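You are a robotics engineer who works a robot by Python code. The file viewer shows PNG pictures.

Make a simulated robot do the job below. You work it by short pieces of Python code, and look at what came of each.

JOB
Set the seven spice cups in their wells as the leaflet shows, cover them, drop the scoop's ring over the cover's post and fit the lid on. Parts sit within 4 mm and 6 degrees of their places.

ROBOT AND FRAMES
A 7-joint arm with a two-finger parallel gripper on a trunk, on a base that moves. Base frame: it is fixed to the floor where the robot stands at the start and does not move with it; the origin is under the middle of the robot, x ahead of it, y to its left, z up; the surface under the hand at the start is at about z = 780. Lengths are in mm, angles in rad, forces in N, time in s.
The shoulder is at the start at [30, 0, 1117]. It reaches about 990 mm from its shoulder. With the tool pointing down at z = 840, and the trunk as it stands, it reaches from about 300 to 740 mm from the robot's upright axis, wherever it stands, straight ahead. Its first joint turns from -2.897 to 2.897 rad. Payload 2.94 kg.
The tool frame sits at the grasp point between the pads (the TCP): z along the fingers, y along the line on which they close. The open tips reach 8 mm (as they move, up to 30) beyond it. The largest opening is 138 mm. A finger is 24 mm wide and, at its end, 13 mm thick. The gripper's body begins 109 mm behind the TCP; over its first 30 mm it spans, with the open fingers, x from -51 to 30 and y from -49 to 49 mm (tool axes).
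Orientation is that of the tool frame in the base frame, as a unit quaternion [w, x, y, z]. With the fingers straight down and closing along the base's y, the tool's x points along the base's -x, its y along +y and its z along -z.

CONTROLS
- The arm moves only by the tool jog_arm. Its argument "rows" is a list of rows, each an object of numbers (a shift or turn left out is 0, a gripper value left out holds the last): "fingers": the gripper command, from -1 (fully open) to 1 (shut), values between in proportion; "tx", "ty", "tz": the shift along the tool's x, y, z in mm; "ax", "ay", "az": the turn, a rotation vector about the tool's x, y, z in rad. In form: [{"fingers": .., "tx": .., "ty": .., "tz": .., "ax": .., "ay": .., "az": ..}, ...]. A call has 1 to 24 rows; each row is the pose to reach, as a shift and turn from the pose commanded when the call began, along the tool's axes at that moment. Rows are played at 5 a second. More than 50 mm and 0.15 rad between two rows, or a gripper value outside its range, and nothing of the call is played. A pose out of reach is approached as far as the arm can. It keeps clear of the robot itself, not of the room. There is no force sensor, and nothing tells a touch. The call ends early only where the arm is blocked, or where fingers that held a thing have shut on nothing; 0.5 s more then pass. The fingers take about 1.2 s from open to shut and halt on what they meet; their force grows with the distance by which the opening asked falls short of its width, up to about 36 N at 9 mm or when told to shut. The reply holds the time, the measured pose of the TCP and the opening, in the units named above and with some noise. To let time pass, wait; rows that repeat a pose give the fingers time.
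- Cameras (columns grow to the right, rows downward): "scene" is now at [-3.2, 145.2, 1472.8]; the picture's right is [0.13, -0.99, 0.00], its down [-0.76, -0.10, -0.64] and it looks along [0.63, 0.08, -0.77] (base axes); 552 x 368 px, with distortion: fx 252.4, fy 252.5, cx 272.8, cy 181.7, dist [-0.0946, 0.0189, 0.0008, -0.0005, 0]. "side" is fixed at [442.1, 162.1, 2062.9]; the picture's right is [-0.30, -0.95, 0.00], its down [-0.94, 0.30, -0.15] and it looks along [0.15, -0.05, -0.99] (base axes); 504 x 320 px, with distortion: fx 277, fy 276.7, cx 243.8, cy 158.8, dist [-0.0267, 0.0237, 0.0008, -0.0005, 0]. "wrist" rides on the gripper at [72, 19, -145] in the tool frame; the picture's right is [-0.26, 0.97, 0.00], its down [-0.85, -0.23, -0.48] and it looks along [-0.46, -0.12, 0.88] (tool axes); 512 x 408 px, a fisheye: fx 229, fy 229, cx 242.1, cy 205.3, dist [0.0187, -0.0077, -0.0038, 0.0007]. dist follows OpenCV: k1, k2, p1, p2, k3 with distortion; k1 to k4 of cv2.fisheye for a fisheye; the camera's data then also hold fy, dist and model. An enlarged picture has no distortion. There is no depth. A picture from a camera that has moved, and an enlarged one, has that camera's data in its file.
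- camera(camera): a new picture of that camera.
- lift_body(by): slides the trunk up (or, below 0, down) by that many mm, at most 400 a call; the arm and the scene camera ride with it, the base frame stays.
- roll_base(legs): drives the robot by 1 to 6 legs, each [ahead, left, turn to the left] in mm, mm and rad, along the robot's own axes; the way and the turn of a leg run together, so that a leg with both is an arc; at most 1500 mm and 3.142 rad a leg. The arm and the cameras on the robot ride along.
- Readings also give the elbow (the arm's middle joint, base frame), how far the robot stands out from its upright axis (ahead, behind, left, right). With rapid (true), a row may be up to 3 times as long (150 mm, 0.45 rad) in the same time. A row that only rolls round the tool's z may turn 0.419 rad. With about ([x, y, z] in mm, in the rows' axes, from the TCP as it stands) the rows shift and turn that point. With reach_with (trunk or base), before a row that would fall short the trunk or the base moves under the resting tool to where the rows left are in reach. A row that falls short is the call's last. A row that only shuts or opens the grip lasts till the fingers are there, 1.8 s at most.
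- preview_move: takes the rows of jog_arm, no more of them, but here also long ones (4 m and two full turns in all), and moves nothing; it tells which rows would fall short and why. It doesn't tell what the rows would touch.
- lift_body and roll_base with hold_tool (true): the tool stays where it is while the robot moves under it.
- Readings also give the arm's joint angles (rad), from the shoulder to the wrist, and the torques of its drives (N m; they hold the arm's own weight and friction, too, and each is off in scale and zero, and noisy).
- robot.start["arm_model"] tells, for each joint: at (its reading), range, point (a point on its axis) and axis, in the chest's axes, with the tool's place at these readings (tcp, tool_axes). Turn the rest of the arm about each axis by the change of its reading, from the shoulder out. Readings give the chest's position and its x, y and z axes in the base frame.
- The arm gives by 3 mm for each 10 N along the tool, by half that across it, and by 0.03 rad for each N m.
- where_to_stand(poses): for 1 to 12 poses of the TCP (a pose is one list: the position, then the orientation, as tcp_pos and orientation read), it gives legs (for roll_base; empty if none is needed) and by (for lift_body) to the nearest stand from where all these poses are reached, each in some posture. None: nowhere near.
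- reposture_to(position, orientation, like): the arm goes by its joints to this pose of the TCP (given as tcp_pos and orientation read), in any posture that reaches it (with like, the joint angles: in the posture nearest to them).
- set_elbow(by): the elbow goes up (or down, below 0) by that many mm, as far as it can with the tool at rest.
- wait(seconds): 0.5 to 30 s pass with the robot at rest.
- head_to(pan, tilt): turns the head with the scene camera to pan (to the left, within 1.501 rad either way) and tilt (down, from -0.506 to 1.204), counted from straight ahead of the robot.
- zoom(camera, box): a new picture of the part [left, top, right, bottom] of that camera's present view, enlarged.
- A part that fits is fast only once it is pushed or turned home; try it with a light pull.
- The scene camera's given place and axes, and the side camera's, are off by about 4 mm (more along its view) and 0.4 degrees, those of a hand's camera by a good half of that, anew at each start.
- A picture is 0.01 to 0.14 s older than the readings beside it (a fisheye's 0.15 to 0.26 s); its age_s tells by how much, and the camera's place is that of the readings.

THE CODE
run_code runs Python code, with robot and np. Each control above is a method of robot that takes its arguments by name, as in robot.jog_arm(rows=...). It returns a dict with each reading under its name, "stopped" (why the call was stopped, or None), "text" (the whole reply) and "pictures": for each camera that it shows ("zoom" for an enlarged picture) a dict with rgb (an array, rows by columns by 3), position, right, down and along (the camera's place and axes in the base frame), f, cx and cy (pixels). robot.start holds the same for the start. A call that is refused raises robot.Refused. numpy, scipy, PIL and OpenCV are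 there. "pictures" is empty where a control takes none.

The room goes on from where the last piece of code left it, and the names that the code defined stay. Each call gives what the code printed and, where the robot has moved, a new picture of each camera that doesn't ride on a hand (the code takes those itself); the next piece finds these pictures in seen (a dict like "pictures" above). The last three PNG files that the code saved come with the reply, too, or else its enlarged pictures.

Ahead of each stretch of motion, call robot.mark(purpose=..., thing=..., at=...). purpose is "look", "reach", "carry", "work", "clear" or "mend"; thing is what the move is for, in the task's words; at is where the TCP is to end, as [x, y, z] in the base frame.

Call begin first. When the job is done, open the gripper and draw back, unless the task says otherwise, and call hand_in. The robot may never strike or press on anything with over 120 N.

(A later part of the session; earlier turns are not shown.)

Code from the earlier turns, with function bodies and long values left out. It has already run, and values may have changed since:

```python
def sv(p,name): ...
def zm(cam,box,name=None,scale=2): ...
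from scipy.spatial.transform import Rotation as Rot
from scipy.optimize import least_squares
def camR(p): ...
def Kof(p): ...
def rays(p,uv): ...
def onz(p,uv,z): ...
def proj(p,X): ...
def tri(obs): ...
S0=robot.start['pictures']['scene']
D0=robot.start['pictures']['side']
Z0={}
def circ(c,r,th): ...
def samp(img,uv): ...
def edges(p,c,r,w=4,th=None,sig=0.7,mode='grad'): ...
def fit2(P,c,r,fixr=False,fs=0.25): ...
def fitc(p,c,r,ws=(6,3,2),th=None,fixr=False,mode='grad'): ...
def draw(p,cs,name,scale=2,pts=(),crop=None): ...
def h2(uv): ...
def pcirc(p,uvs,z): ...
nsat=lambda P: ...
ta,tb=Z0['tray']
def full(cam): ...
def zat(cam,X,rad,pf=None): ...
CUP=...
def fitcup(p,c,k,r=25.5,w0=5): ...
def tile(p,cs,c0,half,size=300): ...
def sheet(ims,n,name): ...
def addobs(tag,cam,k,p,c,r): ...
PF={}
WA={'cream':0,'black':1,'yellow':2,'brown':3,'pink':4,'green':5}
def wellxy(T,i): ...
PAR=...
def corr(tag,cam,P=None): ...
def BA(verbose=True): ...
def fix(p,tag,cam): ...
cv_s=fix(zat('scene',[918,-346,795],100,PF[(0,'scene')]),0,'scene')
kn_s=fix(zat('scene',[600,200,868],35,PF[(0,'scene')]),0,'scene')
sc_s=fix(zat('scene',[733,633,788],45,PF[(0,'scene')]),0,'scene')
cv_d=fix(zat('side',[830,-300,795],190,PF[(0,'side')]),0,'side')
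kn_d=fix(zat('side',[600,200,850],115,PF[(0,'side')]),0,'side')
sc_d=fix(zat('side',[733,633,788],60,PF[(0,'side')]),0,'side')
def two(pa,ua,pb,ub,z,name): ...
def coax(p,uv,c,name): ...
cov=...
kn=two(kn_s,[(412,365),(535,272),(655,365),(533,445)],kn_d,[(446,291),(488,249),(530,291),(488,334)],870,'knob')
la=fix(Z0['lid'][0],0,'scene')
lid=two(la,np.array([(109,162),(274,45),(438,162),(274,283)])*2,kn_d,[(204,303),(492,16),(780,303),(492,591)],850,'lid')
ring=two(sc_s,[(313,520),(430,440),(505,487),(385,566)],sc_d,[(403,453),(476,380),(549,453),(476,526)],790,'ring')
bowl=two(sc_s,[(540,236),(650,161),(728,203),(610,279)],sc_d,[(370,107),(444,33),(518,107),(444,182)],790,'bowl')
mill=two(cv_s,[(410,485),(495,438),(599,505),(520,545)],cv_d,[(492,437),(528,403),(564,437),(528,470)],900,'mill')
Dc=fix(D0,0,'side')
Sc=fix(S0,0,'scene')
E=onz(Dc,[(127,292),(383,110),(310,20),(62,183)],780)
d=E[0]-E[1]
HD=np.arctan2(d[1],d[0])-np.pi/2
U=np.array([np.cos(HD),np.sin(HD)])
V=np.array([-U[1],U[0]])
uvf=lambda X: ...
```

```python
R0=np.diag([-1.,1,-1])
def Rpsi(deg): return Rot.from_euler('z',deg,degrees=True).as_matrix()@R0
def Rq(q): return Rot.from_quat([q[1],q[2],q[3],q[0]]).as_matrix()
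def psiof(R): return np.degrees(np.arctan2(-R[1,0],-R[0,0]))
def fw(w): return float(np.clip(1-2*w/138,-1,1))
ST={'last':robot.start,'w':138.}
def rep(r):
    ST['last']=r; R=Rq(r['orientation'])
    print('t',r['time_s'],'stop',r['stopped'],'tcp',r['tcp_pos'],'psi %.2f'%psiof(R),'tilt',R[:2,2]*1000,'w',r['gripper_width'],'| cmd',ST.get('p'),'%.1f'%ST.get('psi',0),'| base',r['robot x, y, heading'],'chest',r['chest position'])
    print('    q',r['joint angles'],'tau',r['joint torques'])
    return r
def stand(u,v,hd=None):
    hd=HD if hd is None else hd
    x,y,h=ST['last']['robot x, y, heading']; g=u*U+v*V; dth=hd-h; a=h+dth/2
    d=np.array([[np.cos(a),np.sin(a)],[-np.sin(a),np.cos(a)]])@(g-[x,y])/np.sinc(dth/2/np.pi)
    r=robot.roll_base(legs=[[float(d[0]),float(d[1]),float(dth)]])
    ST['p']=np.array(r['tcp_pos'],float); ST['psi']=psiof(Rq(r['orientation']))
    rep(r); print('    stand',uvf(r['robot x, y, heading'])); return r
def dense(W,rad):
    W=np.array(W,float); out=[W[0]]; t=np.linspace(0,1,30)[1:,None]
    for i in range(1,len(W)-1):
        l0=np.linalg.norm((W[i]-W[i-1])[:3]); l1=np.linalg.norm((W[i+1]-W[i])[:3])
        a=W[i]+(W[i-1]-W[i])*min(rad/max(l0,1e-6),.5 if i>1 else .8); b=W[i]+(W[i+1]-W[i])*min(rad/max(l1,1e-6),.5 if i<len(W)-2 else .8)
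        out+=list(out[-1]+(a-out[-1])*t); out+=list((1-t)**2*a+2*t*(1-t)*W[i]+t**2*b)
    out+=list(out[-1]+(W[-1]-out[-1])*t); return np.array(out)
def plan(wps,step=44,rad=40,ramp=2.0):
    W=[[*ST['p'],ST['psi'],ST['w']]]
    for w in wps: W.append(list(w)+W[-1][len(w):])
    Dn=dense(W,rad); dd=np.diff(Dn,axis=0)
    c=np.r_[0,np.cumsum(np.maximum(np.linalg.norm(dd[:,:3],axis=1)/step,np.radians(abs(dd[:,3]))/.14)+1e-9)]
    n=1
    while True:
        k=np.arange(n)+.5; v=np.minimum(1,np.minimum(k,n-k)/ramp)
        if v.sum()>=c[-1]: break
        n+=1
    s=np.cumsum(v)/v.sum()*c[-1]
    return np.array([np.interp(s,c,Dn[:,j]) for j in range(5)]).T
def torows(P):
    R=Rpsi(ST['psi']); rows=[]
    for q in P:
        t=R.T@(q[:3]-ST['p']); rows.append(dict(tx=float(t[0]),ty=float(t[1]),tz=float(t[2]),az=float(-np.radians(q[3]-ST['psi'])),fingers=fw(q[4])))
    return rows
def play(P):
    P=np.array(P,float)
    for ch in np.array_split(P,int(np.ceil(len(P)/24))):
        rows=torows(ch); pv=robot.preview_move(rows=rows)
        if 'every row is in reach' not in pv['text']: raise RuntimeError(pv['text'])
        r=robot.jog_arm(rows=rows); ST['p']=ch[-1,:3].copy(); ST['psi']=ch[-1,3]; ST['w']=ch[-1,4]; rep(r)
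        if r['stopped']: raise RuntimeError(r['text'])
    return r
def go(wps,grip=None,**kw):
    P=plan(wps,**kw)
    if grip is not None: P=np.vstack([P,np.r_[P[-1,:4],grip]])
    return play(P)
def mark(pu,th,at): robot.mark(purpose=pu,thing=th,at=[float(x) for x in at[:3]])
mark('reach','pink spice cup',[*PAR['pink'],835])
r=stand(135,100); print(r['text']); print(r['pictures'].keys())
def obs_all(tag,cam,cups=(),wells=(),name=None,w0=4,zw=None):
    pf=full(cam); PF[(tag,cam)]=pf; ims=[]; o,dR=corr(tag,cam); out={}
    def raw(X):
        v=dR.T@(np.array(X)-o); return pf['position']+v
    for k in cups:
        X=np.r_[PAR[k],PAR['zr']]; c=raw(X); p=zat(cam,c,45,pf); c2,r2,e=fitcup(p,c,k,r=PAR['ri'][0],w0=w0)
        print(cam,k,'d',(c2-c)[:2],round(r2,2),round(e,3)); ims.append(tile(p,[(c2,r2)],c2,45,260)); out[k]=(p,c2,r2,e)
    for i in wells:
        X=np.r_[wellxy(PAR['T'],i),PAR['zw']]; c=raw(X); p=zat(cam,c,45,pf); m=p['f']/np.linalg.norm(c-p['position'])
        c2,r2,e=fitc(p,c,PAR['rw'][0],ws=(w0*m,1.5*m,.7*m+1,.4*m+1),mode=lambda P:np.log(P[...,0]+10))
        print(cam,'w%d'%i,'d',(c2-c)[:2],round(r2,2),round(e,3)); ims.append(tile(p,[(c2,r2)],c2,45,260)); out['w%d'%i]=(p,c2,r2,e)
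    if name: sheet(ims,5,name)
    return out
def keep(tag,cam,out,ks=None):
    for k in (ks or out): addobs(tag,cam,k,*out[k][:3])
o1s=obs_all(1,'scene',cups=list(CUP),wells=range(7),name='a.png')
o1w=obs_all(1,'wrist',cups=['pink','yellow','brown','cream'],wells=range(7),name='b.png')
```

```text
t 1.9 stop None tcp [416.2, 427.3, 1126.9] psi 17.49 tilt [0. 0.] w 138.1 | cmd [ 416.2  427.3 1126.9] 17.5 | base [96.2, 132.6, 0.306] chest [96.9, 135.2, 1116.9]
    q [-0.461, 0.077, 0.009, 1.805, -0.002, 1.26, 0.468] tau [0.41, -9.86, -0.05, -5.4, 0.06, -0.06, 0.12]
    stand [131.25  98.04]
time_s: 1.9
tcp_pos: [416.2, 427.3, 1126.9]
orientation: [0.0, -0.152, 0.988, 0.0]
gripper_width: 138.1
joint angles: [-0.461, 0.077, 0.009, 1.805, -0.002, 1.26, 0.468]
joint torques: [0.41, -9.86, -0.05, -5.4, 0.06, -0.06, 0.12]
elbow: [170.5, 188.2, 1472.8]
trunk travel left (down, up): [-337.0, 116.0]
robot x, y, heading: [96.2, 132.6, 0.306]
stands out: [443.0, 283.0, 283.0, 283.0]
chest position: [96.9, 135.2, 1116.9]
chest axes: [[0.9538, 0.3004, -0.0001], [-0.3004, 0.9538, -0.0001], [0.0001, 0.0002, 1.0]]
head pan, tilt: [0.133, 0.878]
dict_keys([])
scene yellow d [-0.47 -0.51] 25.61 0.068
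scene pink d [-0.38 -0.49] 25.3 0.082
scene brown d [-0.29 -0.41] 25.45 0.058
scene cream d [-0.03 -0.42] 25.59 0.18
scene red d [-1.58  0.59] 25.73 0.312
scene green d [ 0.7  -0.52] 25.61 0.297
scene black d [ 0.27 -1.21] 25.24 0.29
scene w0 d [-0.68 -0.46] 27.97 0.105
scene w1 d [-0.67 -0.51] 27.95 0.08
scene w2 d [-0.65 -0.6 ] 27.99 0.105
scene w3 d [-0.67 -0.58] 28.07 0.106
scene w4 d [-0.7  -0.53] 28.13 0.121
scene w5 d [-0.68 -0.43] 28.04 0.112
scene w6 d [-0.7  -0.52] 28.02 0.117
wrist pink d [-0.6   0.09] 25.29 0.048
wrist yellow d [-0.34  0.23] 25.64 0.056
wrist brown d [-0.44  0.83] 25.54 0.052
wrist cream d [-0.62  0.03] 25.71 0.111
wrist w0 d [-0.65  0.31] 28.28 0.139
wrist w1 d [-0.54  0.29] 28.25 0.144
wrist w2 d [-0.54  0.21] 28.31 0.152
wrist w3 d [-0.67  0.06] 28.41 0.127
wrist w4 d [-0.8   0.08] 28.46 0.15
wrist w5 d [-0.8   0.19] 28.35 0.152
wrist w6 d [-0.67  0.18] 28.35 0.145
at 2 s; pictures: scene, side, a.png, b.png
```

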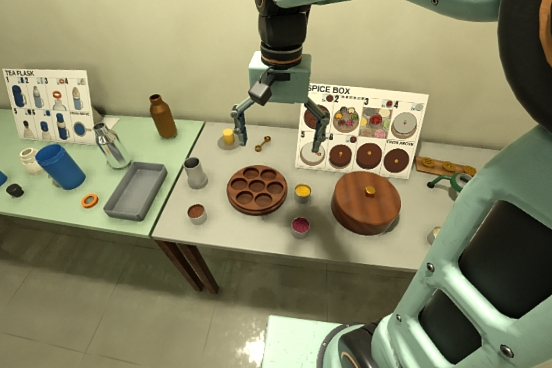

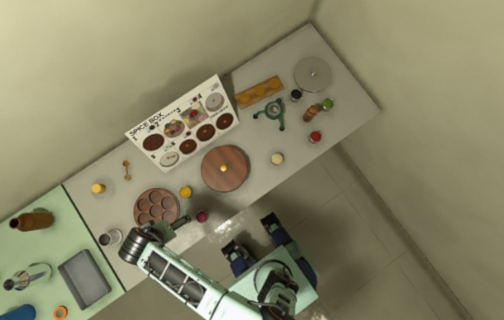

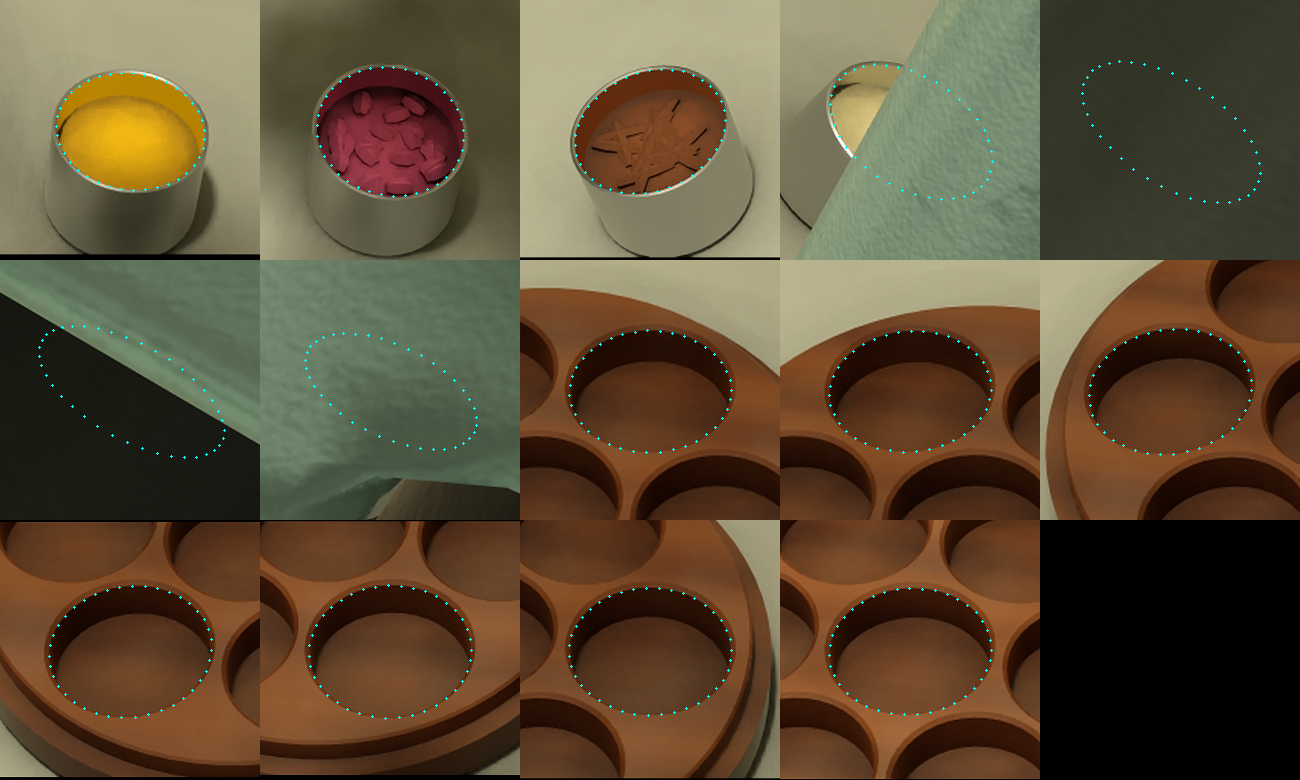

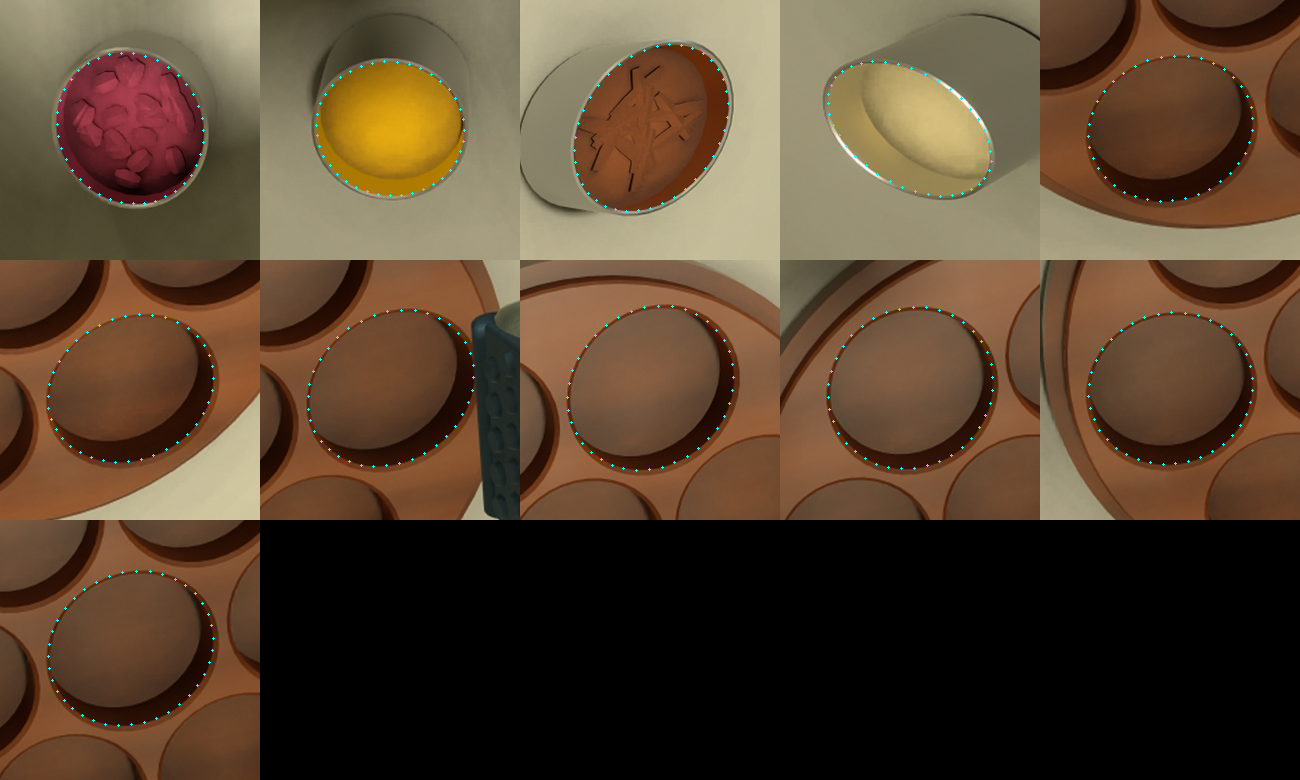

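```python
keep(1,'scene',o1s,[k for k in o1s if k not in('cream','red','green','black')]); keep(1,'wrist',o1w); s=BA()
zm('scene',[328,92,426,146],'a.png')
r=go([[*PAR['pink'],930,17.5,76],[*PAR['pink'],868]])
print(r['text'],r['pictures'].keys())
o2w=obs_all(2,'wrist',cups=['pink','yellow'],wells=[3,4,6],name='b.png')
draw(PF[(2,'wrist')],[],'c.png')
```

```text
rms 0.5069173399522136
zr [821.65] +- [3.]
ri [25.38] +- [0.1]
T [516.36 547.03  -0.22  62.06] +- [2.17 1.66 0.   0.21]
zw [807.82] +- [3.05]
rw [28.06] +- [0.1]
scene [ 0.65 -3.24 -0.48 -0.18  1.62  0.72] +- [1.3  1.5  1.91 1.32 1.81 1.76]
side [-1.12  0.67 -1.32 -3.41  4.21  0.7 ] +- [2.21 2.33 2.6  2.15 1.93 2.08]
wrist [-0.5  -0.63  0.99 -0.21  1.71 -0.37] +- [1.19 1.24 2.32 1.41 1.34 1.91]
yellow [555.38 396.75] +- [2.24 1.53]
pink [429.97 356.75] +- [1.9  1.36]
brown [338.32 667.29] +- [1.84 1.73]
cream [574.79 -42.98] +- [2.42 1.94]
red [ 618.44 -246.26] +- [2.73 2.52]
green [ 749.23 -356.87] +- [3.23 2.99]
black [ 838.25 -227.52] +- [3.4  2.72]
t 4.2 stop None tcp [430.0, 356.8, 867.2] psi 17.49 tilt [-6.24  1.06] w 76.8 | cmd [429.97 356.75 868.  ] 17.5 | base [96.5, 133.0, 0.306] chest [97.1, 135.5, 1117.0]
    q [-0.333, 0.415, -0.033, 2.238, 0.035, 0.492, 0.272] tau [-0.19, -11.91, -0.47, -2.99, -0.02, -0.07, 0.19]
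time_s: 4.2
tcp_pos: [430.0, 356.8, 867.2]
orientation: [-0.003, -0.152, 0.988, 0.001]
gripper_width: 76.8
joint angles: [-0.333, 0.415, -0.033, 2.238, 0.035, 0.492, 0.272]
joint torques: [-0.19, -11.91, -0.47, -2.99, -0.02, -0.07, 0.19]
elbow: [269.7, 247.5, 1432.9]
joints allow a turn about the tool's z of: [3.665, -4.363]
trunk travel left (down, up): [-337.0, 116.0]
robot x, y, heading: [96.5, 133.0, 0.306]
stands out: [435.0, 283.0, 283.0, 283.0]
chest position: [97.1, 135.5, 1117.0]
chest axes: [[0.9537, 0.3007, 0.0001], [-0.3007, 0.9537, 0.0], [-0.0001, 0.0, 1.0]]
head pan, tilt: [0.131, 0.878] dict_keys([])
wrist pink d [1.49 0.14] 25.4 0.043
wrist yellow d [1.8 0.4] 25.63 0.052
wrist w3 d [1.45 0.45] 27.87 0.04
wrist w4 d [1.46 0.32] 27.99 0.087
wrist w6 d [1.6  0.71] 27.88 0.038
at 4 s; pictures: scene, side, a.png, b.png, c.png
```

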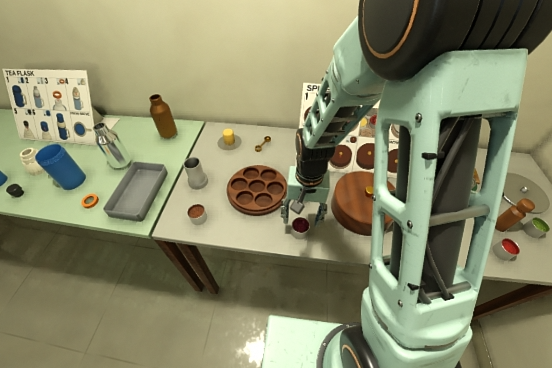

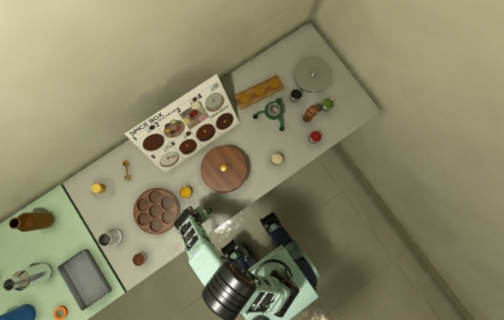

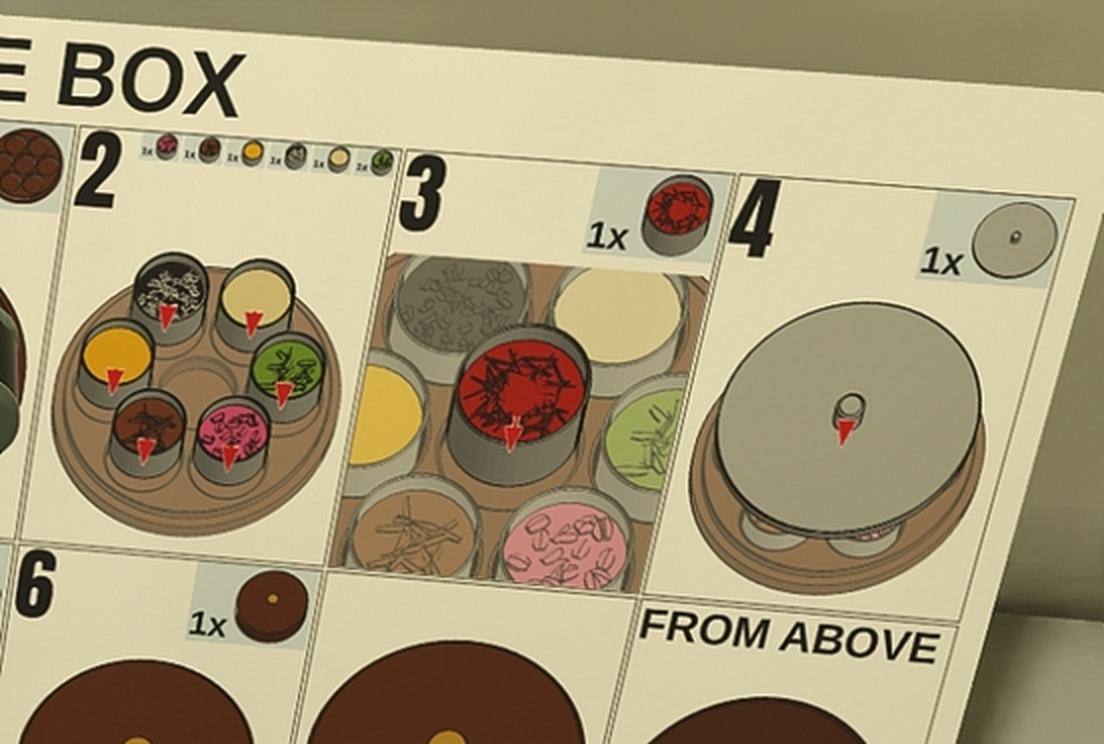

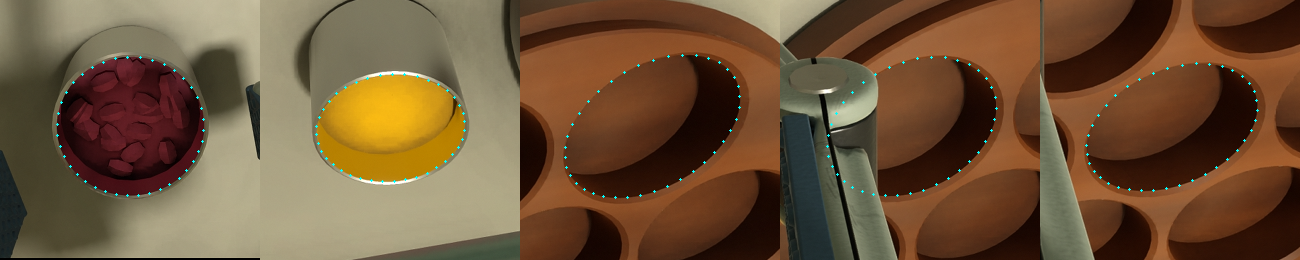

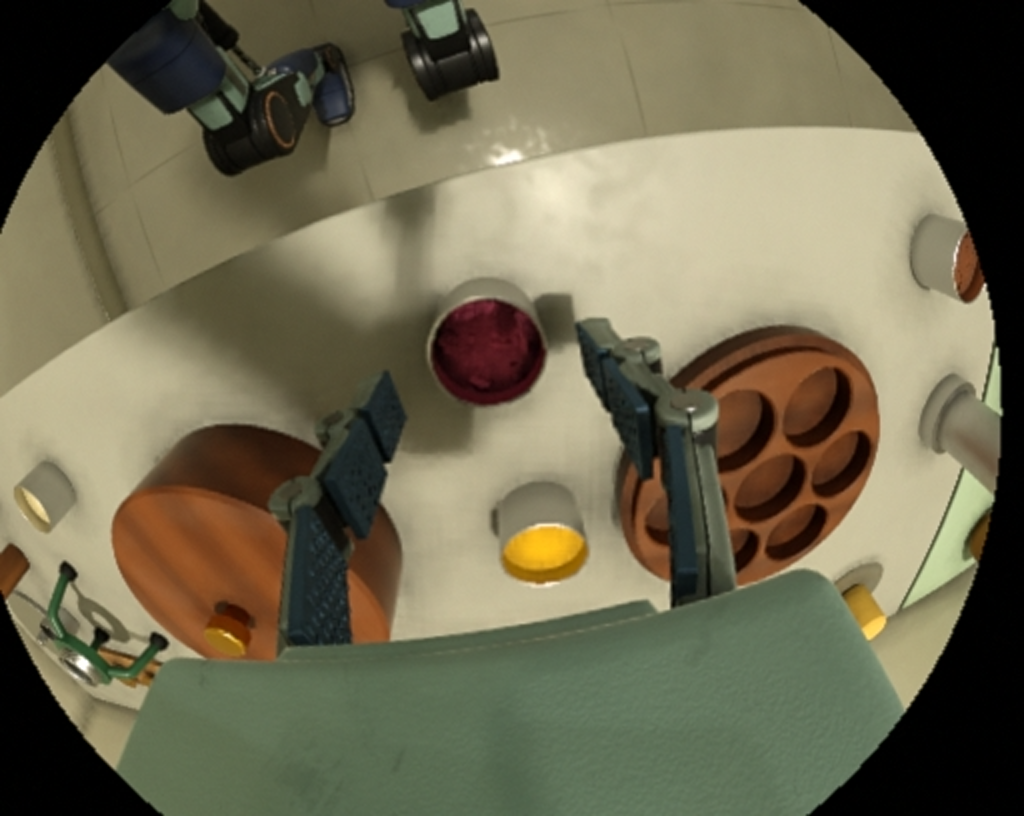

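```python
keep(2,'wrist',o2w,['pink','yellow','w3','w6']); s=BA(2)
def camintool(pf,pos,q):
    R=Rq(q); return R.T@(pf['position']-np.array(pos)), R.T@camR(pf)
for pf,pos,q in ((PF[(0,'wrist')],robot.start['tcp_pos'],robot.start['orientation']),(PF[(1,'wrist')],[416.2,427.3,1126.9],[0,-.152,.988,0]),(PF[(2,'wrist')],r['tcp_pos'],r['orientation'])):
    t,Rc=camintool(pf,pos,q); print(t,(Rc.T*1000).round(1).ravel())
Rt=Rq(r['orientation']); pt=np.array(r['tcp_pos'])
fa=fix(zat('wrist',pt+Rt@[0,-40,18],28,PF[(2,'wrist')]),2,'wrist'); draw(fa,[],'a.png',pts=[pt+Rt@[x,-38.4,z] for x in(-12,12) for z in (20,25,30)])
fb=fix(zat('wrist',pt+Rt@[0,42,18],28,PF[(2,'wrist')]),2,'wrist'); draw(fb,[],'b.png',pts=[pt+Rt@[x,38.4,z] for x in(-12,12) for z in (20,25,30)])
PF[(2,'scene')]=full('scene')
fc=fix(zat('scene',pt+Rt@[0,0,25],55,PF[(2,'scene')]),2,'scene'); draw(fc,[],'c.png',pts=[pt+Rt@[12,y,z] for y in(-38.4,38.4) for z in (20,25,30)])
```

```text
rms 0.5390508426309318
zr [822.07] +- [2.29]
ri [25.39] +- [0.07]
T [516.69 547.69  -0.22  62.06] +- [1.64 1.44 0.   0.12]
zw [808.24] +- [2.31]
rw [28.03] +- [0.07]
scene [ 0.25 -3.55 -0.3   0.18  1.44  0.79] +- [1.24 1.49 1.86 1.28 1.78 1.76]
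side [-1.11  0.87 -1.28 -3.2   3.59  0.87] +- [2.2  2.28 2.29 2.   1.88 2.08]
wrist [ 0.02 -0.85  0.72 -0.41  1.92 -0.  ] +- [1.14 1.2  2.08 1.18 1.31 1.9 ]
yellow [555.67 397.43] +- [1.65 1.42]
pink [430.27 357.4 ] +- [1.47 1.26]
brown [338.66 667.89] +- [1.56 1.38]
cream [575.   -42.19] +- [1.83 1.64]
red [ 618.61 -245.34] +- [2.12 1.98]
green [ 749.33 -355.89] +- [2.46 2.33]
black [ 838.37 -226.64] +- [2.46 2.24]
n_0_scene [ 0.04 -0.03  0.02 -0.03  0.3   0.03] +- [0.37 0.38 0.37 0.79 0.79 0.76]
n_0_wrist [ 0.1   0.07  0.23  0.36 -0.11  0.2 ] +- [0.35 0.35 0.33 0.72 0.81 0.65]
n_1_scene [-0.    0.03  0.02  0.11 -0.29 -0.07] +- [0.37 0.38 0.37 0.79 0.79 0.77]
n_1_wrist [ 0.32 -0.04 -0.2  -0.26 -1.1   0.14] +- [0.38 0.31 0.33 0.73 0.91 0.66]
n_2_wrist [-0.5  -0.06 -0.07  0.02  1.05 -0.27] +- [0.39 0.31 0.37 0.83 1.   0.74]
[  73.6    18.31 -144.34] [-263.2  964.8   -1.5 -848.6 -232.3 -475.4 -459.  -123.7  879.7]
[  72.31   18.07 -145.8 ] [-262.6  964.9    0.4 -848.7 -230.7 -475.9 -459.1 -125.2  879.6]
[  71.26   18.11 -145.45] [-260.8  965.5    1.4 -847.9 -228.3 -478.3 -461.5 -126.   878.2]
at 4 s; pictures: a.png, b.png, c.png
```

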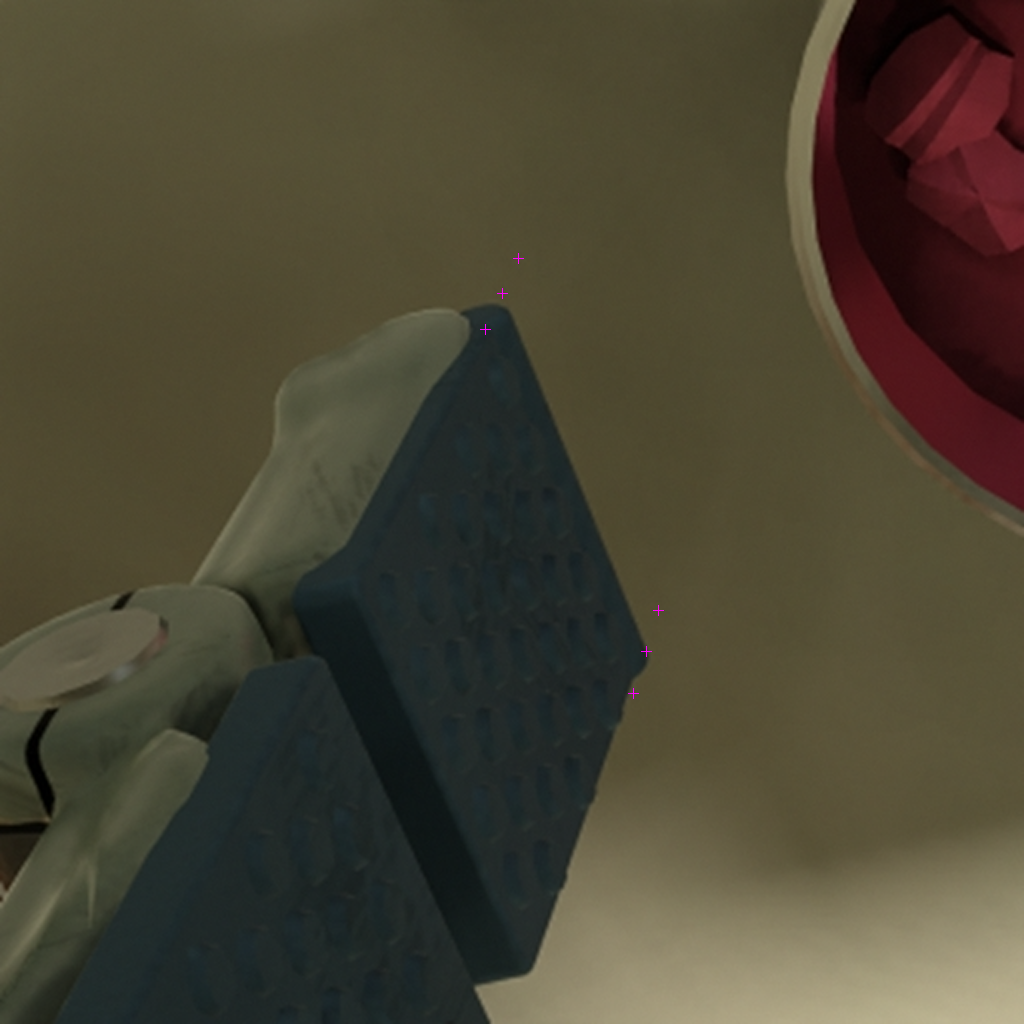

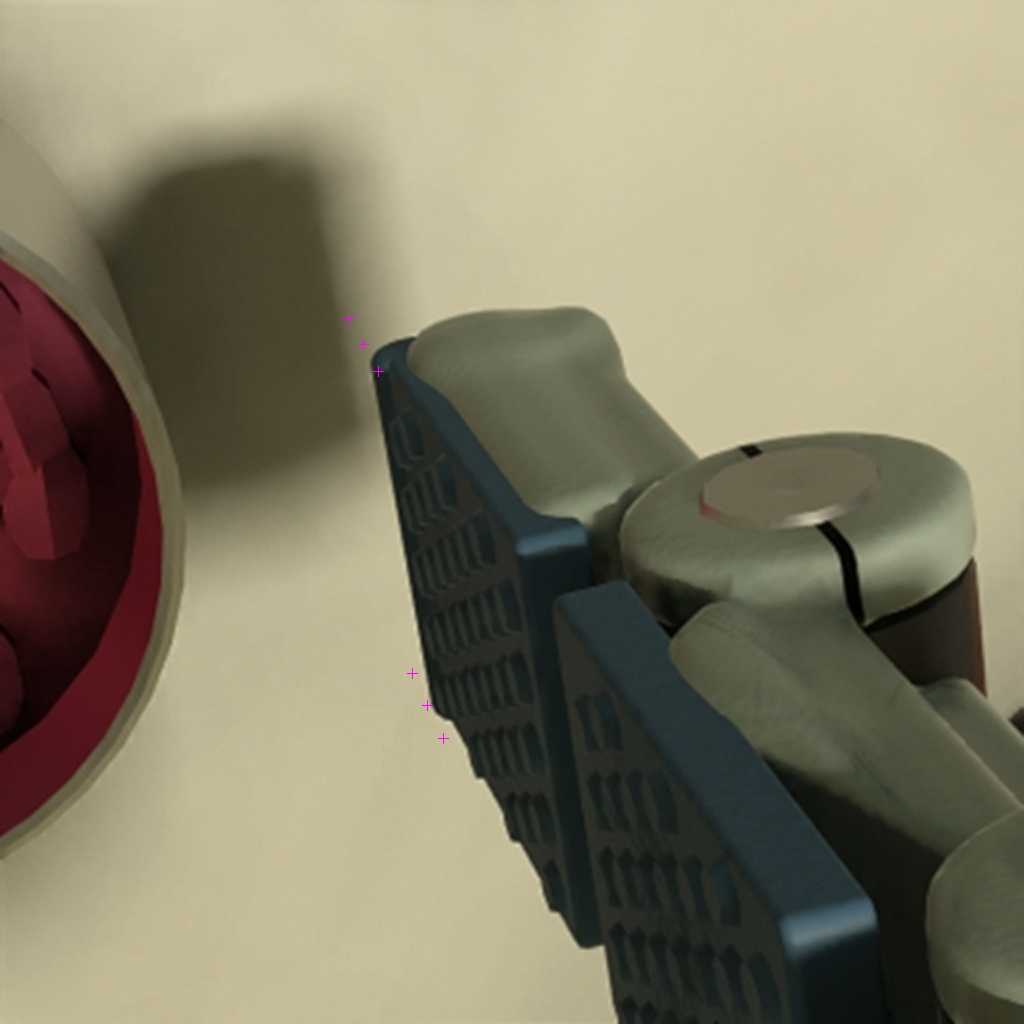

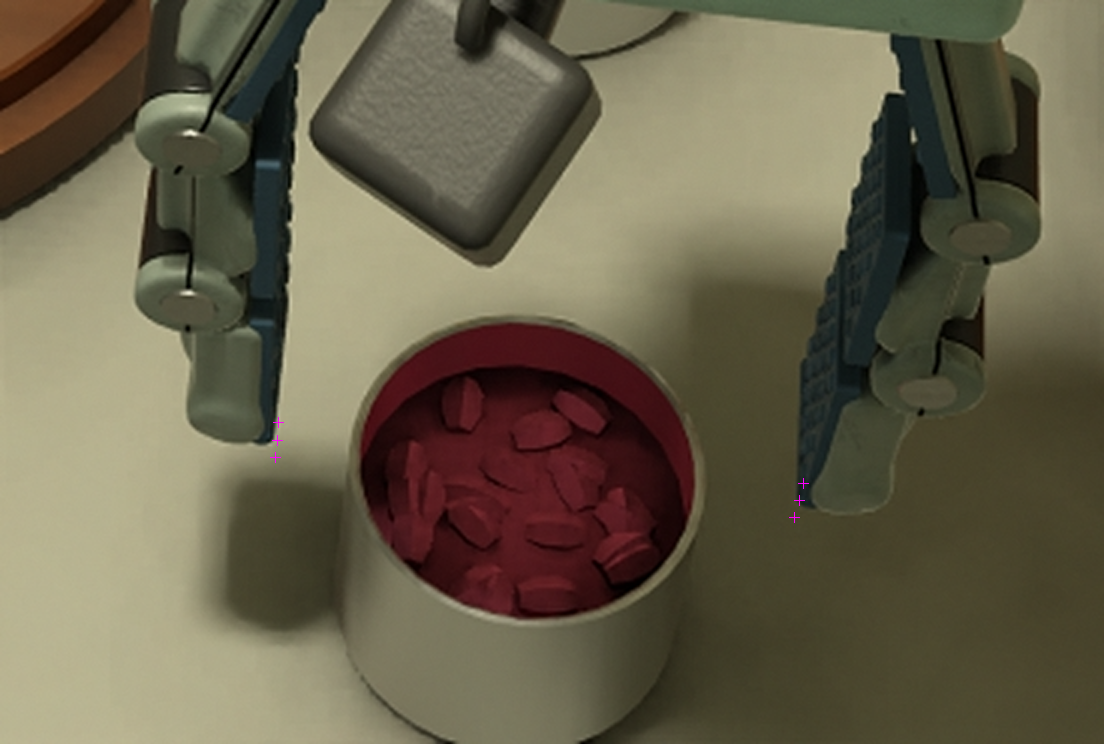

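```python
ext=lambda w: 30-(95-np.sqrt(95**2-(w/2-8)**2))
TC=np.array([72.3,18.5,-145.2]); RC=np.array([[-263.2,964.8,0],[-848.6,-231.5,-475.7],[-459,-125.2,879.6]]).T/1000
u_,_,v_=np.linalg.svd(RC); RC=u_@v_
def toolof(pf):
    R=camR(pf)@RC.T; return pf['position']-R@TC,R
for t in range(3):
    p_,R_=toolof(PF[(t,'wrist')]); print(p_,psiof(R_),R_[:2,2]*1000)
c,r_=pcirc(fc,[(348,470),(530,316),(706,470),(530,624)],822); print(c,r_)
fa2=fix(zat('scene',[*PAR['pink'],805],45,PF[(2,'scene')]),2,'scene')
c1,r1,e=fitcup(fa2,[*PAR['pink'],822],'pink'); print(c1,r1)
def fitz(p,c,r,z0,th,mode='grad',w=4):
    for i in range(3):
        q=edges(p,[c[0],c[1],z0],r,w,th,mode=mode)
        s=least_squares(lambda x:np.linalg.norm(onz(p,q,x[0])[:,:2]-c[:2],axis=1)-x[1],[z0,r],loss='soft_l1',f_scale=.2); z0,r=s.x; w=max(2,w*.6)
    return z0,r,np.median(abs(s.fun))
def arc(p,c,half=70,near=True):
    d=p['position'][:2]-np.array(c[:2]); a=np.arctan2(d[1],d[0])+(0 if near else np.pi); return a+np.radians(np.linspace(-half,half,60))
zb,rb,e=fitz(fa2,c1,27,781,arc(fa2,c1),'down',6); print('cup bottom',zb,rb,e)
draw(fa2,[(c1,27),([*c1[:2],zb],rb)],'a.png')
ims=[]
for (tag,cam,o,ks) in ((1,'scene',o1s,['w6','w4','w1']),(2,'wrist',o2w,['w3','w6'])):
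  for k in ks:
    p=fix(o[k][0],tag,cam); c,r_,e=fitc(p,[*wellxy(PAR['T'],int(k[1])),PAR['zw'][0]],28,ws=(12,5,3),mode=lambda P:np.log(P[...,0]+10))
    zf=fitz(p,c,28,791,arc(p,c,50,False),'down',12); zt=fitz(p,c,29.5,809.7,arc(p,c,100,False),'up',3); print(k,c,r_,'floor',zf,'top',zt)
    ims.append(tile(p,[([*c[:2],zf[0]],zf[1]),([*c[:2],zt[0]],zt[1])],c,45,420))
sheet(ims,3,'b.png')
tf=fix(ta,0,'scene'); Tc=[*PAR['T'][:2],809]
coax(tf,[(161,430),(620,82),(924,300),(480,646),(750,560),(300,186),(250,583)],Tc,'top')
coax(tf,[(147,460),(480,691),(958,320),(780,595),(250,635)],Tc,'step')
coax(tf,[(480,735),(972,360),(800,630),(270,680)],Tc,'bottom')
```

```text
[ 391.41  182.25 1126.71] 0.0023409433325298095 [ 0.03 -0.36]
[ 416.34  426.89 1127.5 ] 17.534990721151374 [ 0.18 -0.34]
[431.54 356.74 867.66] 17.637531903785227 [-3.18 -0.27]
[430.02 357.4  822.  ] 26.940033418680105
[430.03 357.34 822.  ] 25.333383011846113
cup bottom 781.2064088186355 26.730462993590674 0.05039717554212686
w6 [516.64 547.7  808.24] 27.987939248850065 floor (np.float64(792.359913200328), np.float64(27.775566040035375), np.float64(0.046053101811805774)) top (np.float64(810.1784087002035), np.float64(29.411735295224272), np.float64(0.05338892638385673))
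w4 [474.39 502.15 808.24] 28.09962312602975 floor (np.float64(792.1107389798723), np.float64(28.046307778960298), np.float64(0.04106213222745225)) top (np.float64(810.2920089374055), np.float64(29.42184355495472), np.float64(0.048297073442830296))
w1 [558.91 593.26 808.24] 27.914450357645663 floor (np.float64(791.8880368699441), np.float64(27.987818462491724), np.float64(0.04794547367166757)) top (np.float64(809.9792822101055), np.float64(29.42604800265681), np.float64(0.04563072361677811))
w3 [456.2  561.38 808.24] 27.843231152332116 floor (np.float64(792.2704011612402), np.float64(27.50096436610446), np.float64(0.027523193644368504)) top (np.float64(809.8370930093904), np.float64(29.39436519579135), np.float64(0.032570473407274037))
w6 [516.7  547.8  808.24] 27.835696755452442 floor (np.float64(792.03791877413), np.float64(27.69677233352021), np.float64(0.02763236081201015)) top (np.float64(809.8219543224221), np.float64(29.402544884565728), np.float64(0.03237369004375168))
top [516.86 547.47 809.99] 96.71
step [516.99 547.3  800.08] 103.56
bottom [516.47 547.97 783.88] 104.6
at 4 s; pictures: a.png, b.png
```

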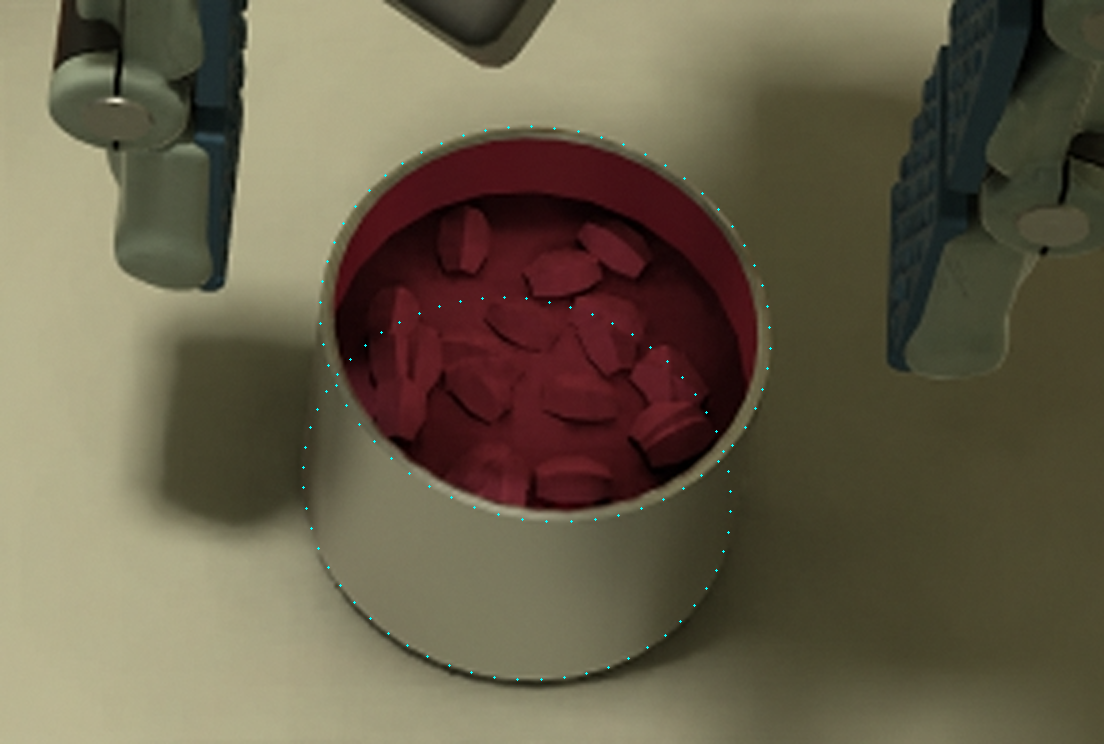

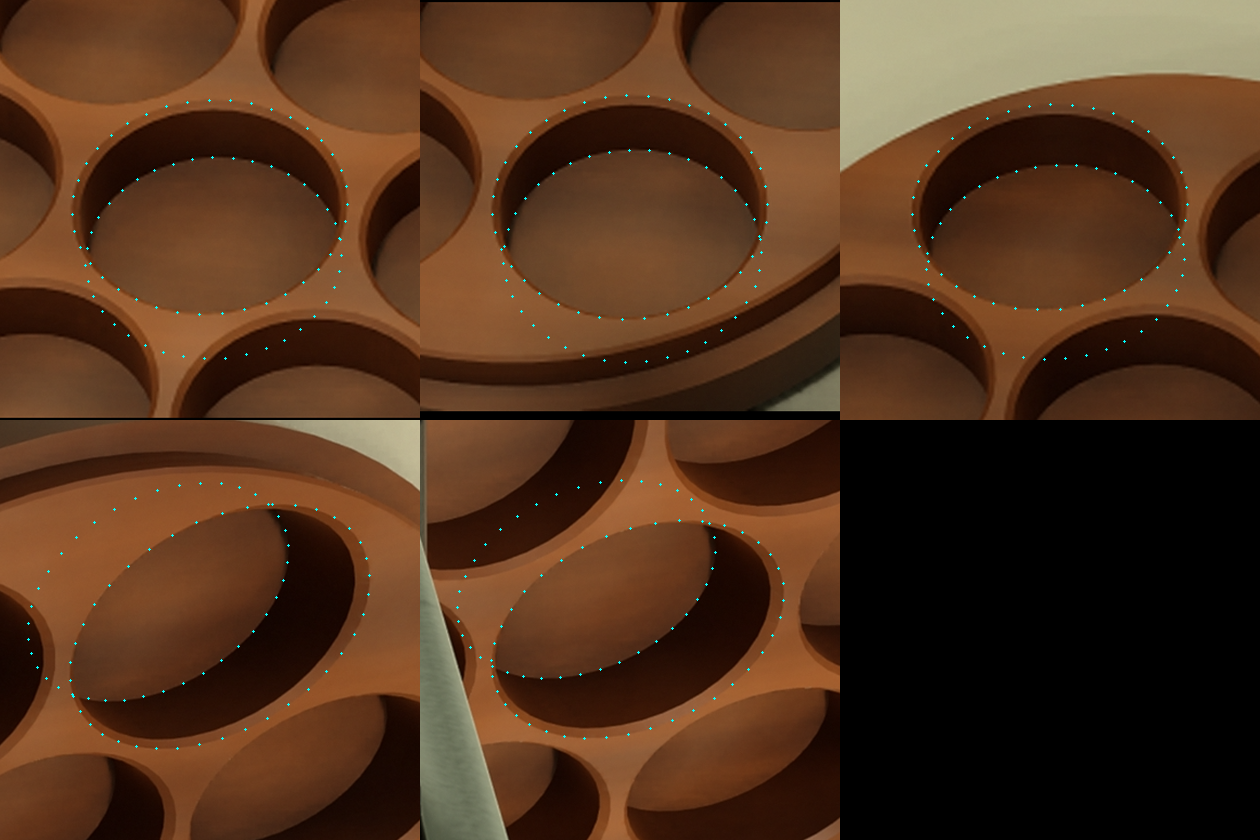

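```python
TAG=[2]
def tool_now():
    pf=full('wrist'); return (*toolof(pf),pf)
p_,R_=toolof(PF[(2,'wrist')])
d=PAR['pink']-p_[:2]; print(d)
g=ST['p'][:2]+d*0.6
go([[*g,832]],grip=44,step=20)
p_,R_,pf=tool_now(); print('true',p_,R_[:2,2]*1000)
def held(k,zt=None):
    TAG[0]+=1; t=TAG[0]; pf=full('wrist'); PF[(t,'wrist')]=pf; p_,R_=toolof(pf)
    if zt is None: zt=p_[2]-822
    X=p_+R_@[0,0,zt]; p=fix(zat('wrist',X,40,pf),t,'wrist'); c,r,e=fitcup(p,X,k,r=25.4,w0=3)
    print('held',k,'in tool',R_.T@(c-p_),'r %.2f e %.3f'%(r,e),'world',c,'tcp',p_,'tilt',R_[:2,2]*1000)
    return dict(t=t,c=c,r=r,zt=zt,p=p_,R=R_,im=tile(p,[(c,r)],c,45,300))
H0=held('pink')
Wp=wellxy(PAR['T'],WA['pink'])
mark('carry','pink spice cup',[*Wp,844])
go([[*g,895],[*Wp,895],[*Wp,868]],rad=30,step=36)
def over(k,H0,wells=(),cups=(),name='a.png'):
    H=held(k,H0['zt']); t=H['t']; pf=PF[(t,'wrist')]; ims=[H['im']]; ds=[]
    for i in wells:
        X=np.r_[wellxy(PAR['T'],i),PAR['zw']]; p=fix(zat('wrist',X,42,pf),t,'wrist'); m=p['f']/np.linalg.norm(X-p['position'])
        c,r,e=fitc(p,X,27.88,ws=(3*m,1.2*m,.6*m+1,.4*m+1),mode=lambda P:np.log(P[...,0]+10)); ims.append(tile(p,[(c,r)],c,45,300))
        ok=abs(r-27.88)<.35 and e<.12; print(' well',i,(c-X)[:2],'r %.2f e %.3f'%(r,e),ok)
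        if ok: ds.append((c-X)[:2])
    for kk in cups:
        X=np.r_[SEAT[kk],834]; p=fix(zat('wrist',X,42,pf),t,'wrist'); c,r,e=fitcup(p,X,kk,r=25.4,w0=3); ims.append(tile(p,[(c,r)],c,45,300))
        ok=abs(r-25.5)<.4 and e<.12; print(' cup',kk,(c-X)[:2],'r %.2f e %.3f'%(r,e),ok)
        if ok: ds.append((c-X)[:2])
    sheet(ims,4,name); draw(pf,[],'b.png')
    ax=H['R']@H0['R'].T@[0,0,-1]; bot=H['c']+42*ax
    d=np.median(ds,0) if ds else np.zeros(2)
    err=wellxy(PAR['T'],WA.get(k,6))+d-bot[:2]; print('axis',ax*1000,'bottom',bot,'move by',err); H['err']=err; H['bot']=bot; H['d']=d
    return H
SEAT={}
H=over('pink',H0,wells=[3,2,1,0,5])
```

```text
[-1.27  0.66]
t 5.9 stop None tcp [430.4, 357.6, 831.1] psi 17.49 tilt [-5.93 -0.91] w 54.1 | cmd [429.2  357.14 832.  ] 17.5 | base [96.5, 133.0, 0.306] chest [97.1, 135.5, 1116.9]
    q [-0.33, 0.511, -0.026, 2.238, 0.04, 0.396, 0.269] tau [0.12, -12.59, -0.22, -2.47, 0.0, 0.05, 0.16]
true [430.19 358.79 832.89] [-4.2   1.86]
held pink in tool [-1.08  0.42 10.89] r 25.60 e 0.031 world [431.05 359.54 822.  ] tcp [430.19 358.79 832.89] tilt [-4.2   1.86]
t 8.1 stop None tcp [475.7, 503.3, 868.0] psi 17.36 tilt [ 0.3  -1.98] w 54.1 | cmd [474.51 502.17 868.  ] 17.5 | base [96.5, 133.0, 0.306] chest [97.1, 135.5, 1117.0]
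    q [-0.511, 0.651, -0.021, 1.778, 0.017, 0.714, 0.483] tau [0.15, -16.65, -0.26, -4.22, 0.01, -0.09, 0.16]
held pink in tool [-1.07  0.38 10.89] r 25.58 e 0.045 world [475.3  503.75 855.98] tcp [474.41 503.09 866.87] tilt [-1.48 -1.44]
 well 3 [-1.7  -1.01] r 28.14 e 0.099 True
 well 2 [-2.14 -1.42] r 27.90 e 0.115 True
 well 1 [-3.02 -1.09] r 27.71 e 0.227 False
 well 0 [-3.44 -0.25] r 27.72 e 0.099 True
 well 5 [-2.01  0.72] r 26.88 e 0.192 False
axis [    2.74    -3.38 -1000.12] bottom [475.41 503.61 813.98] move by [-3.04 -2.46]
at 8 s; pictures: scene, side, a.png, b.png
```

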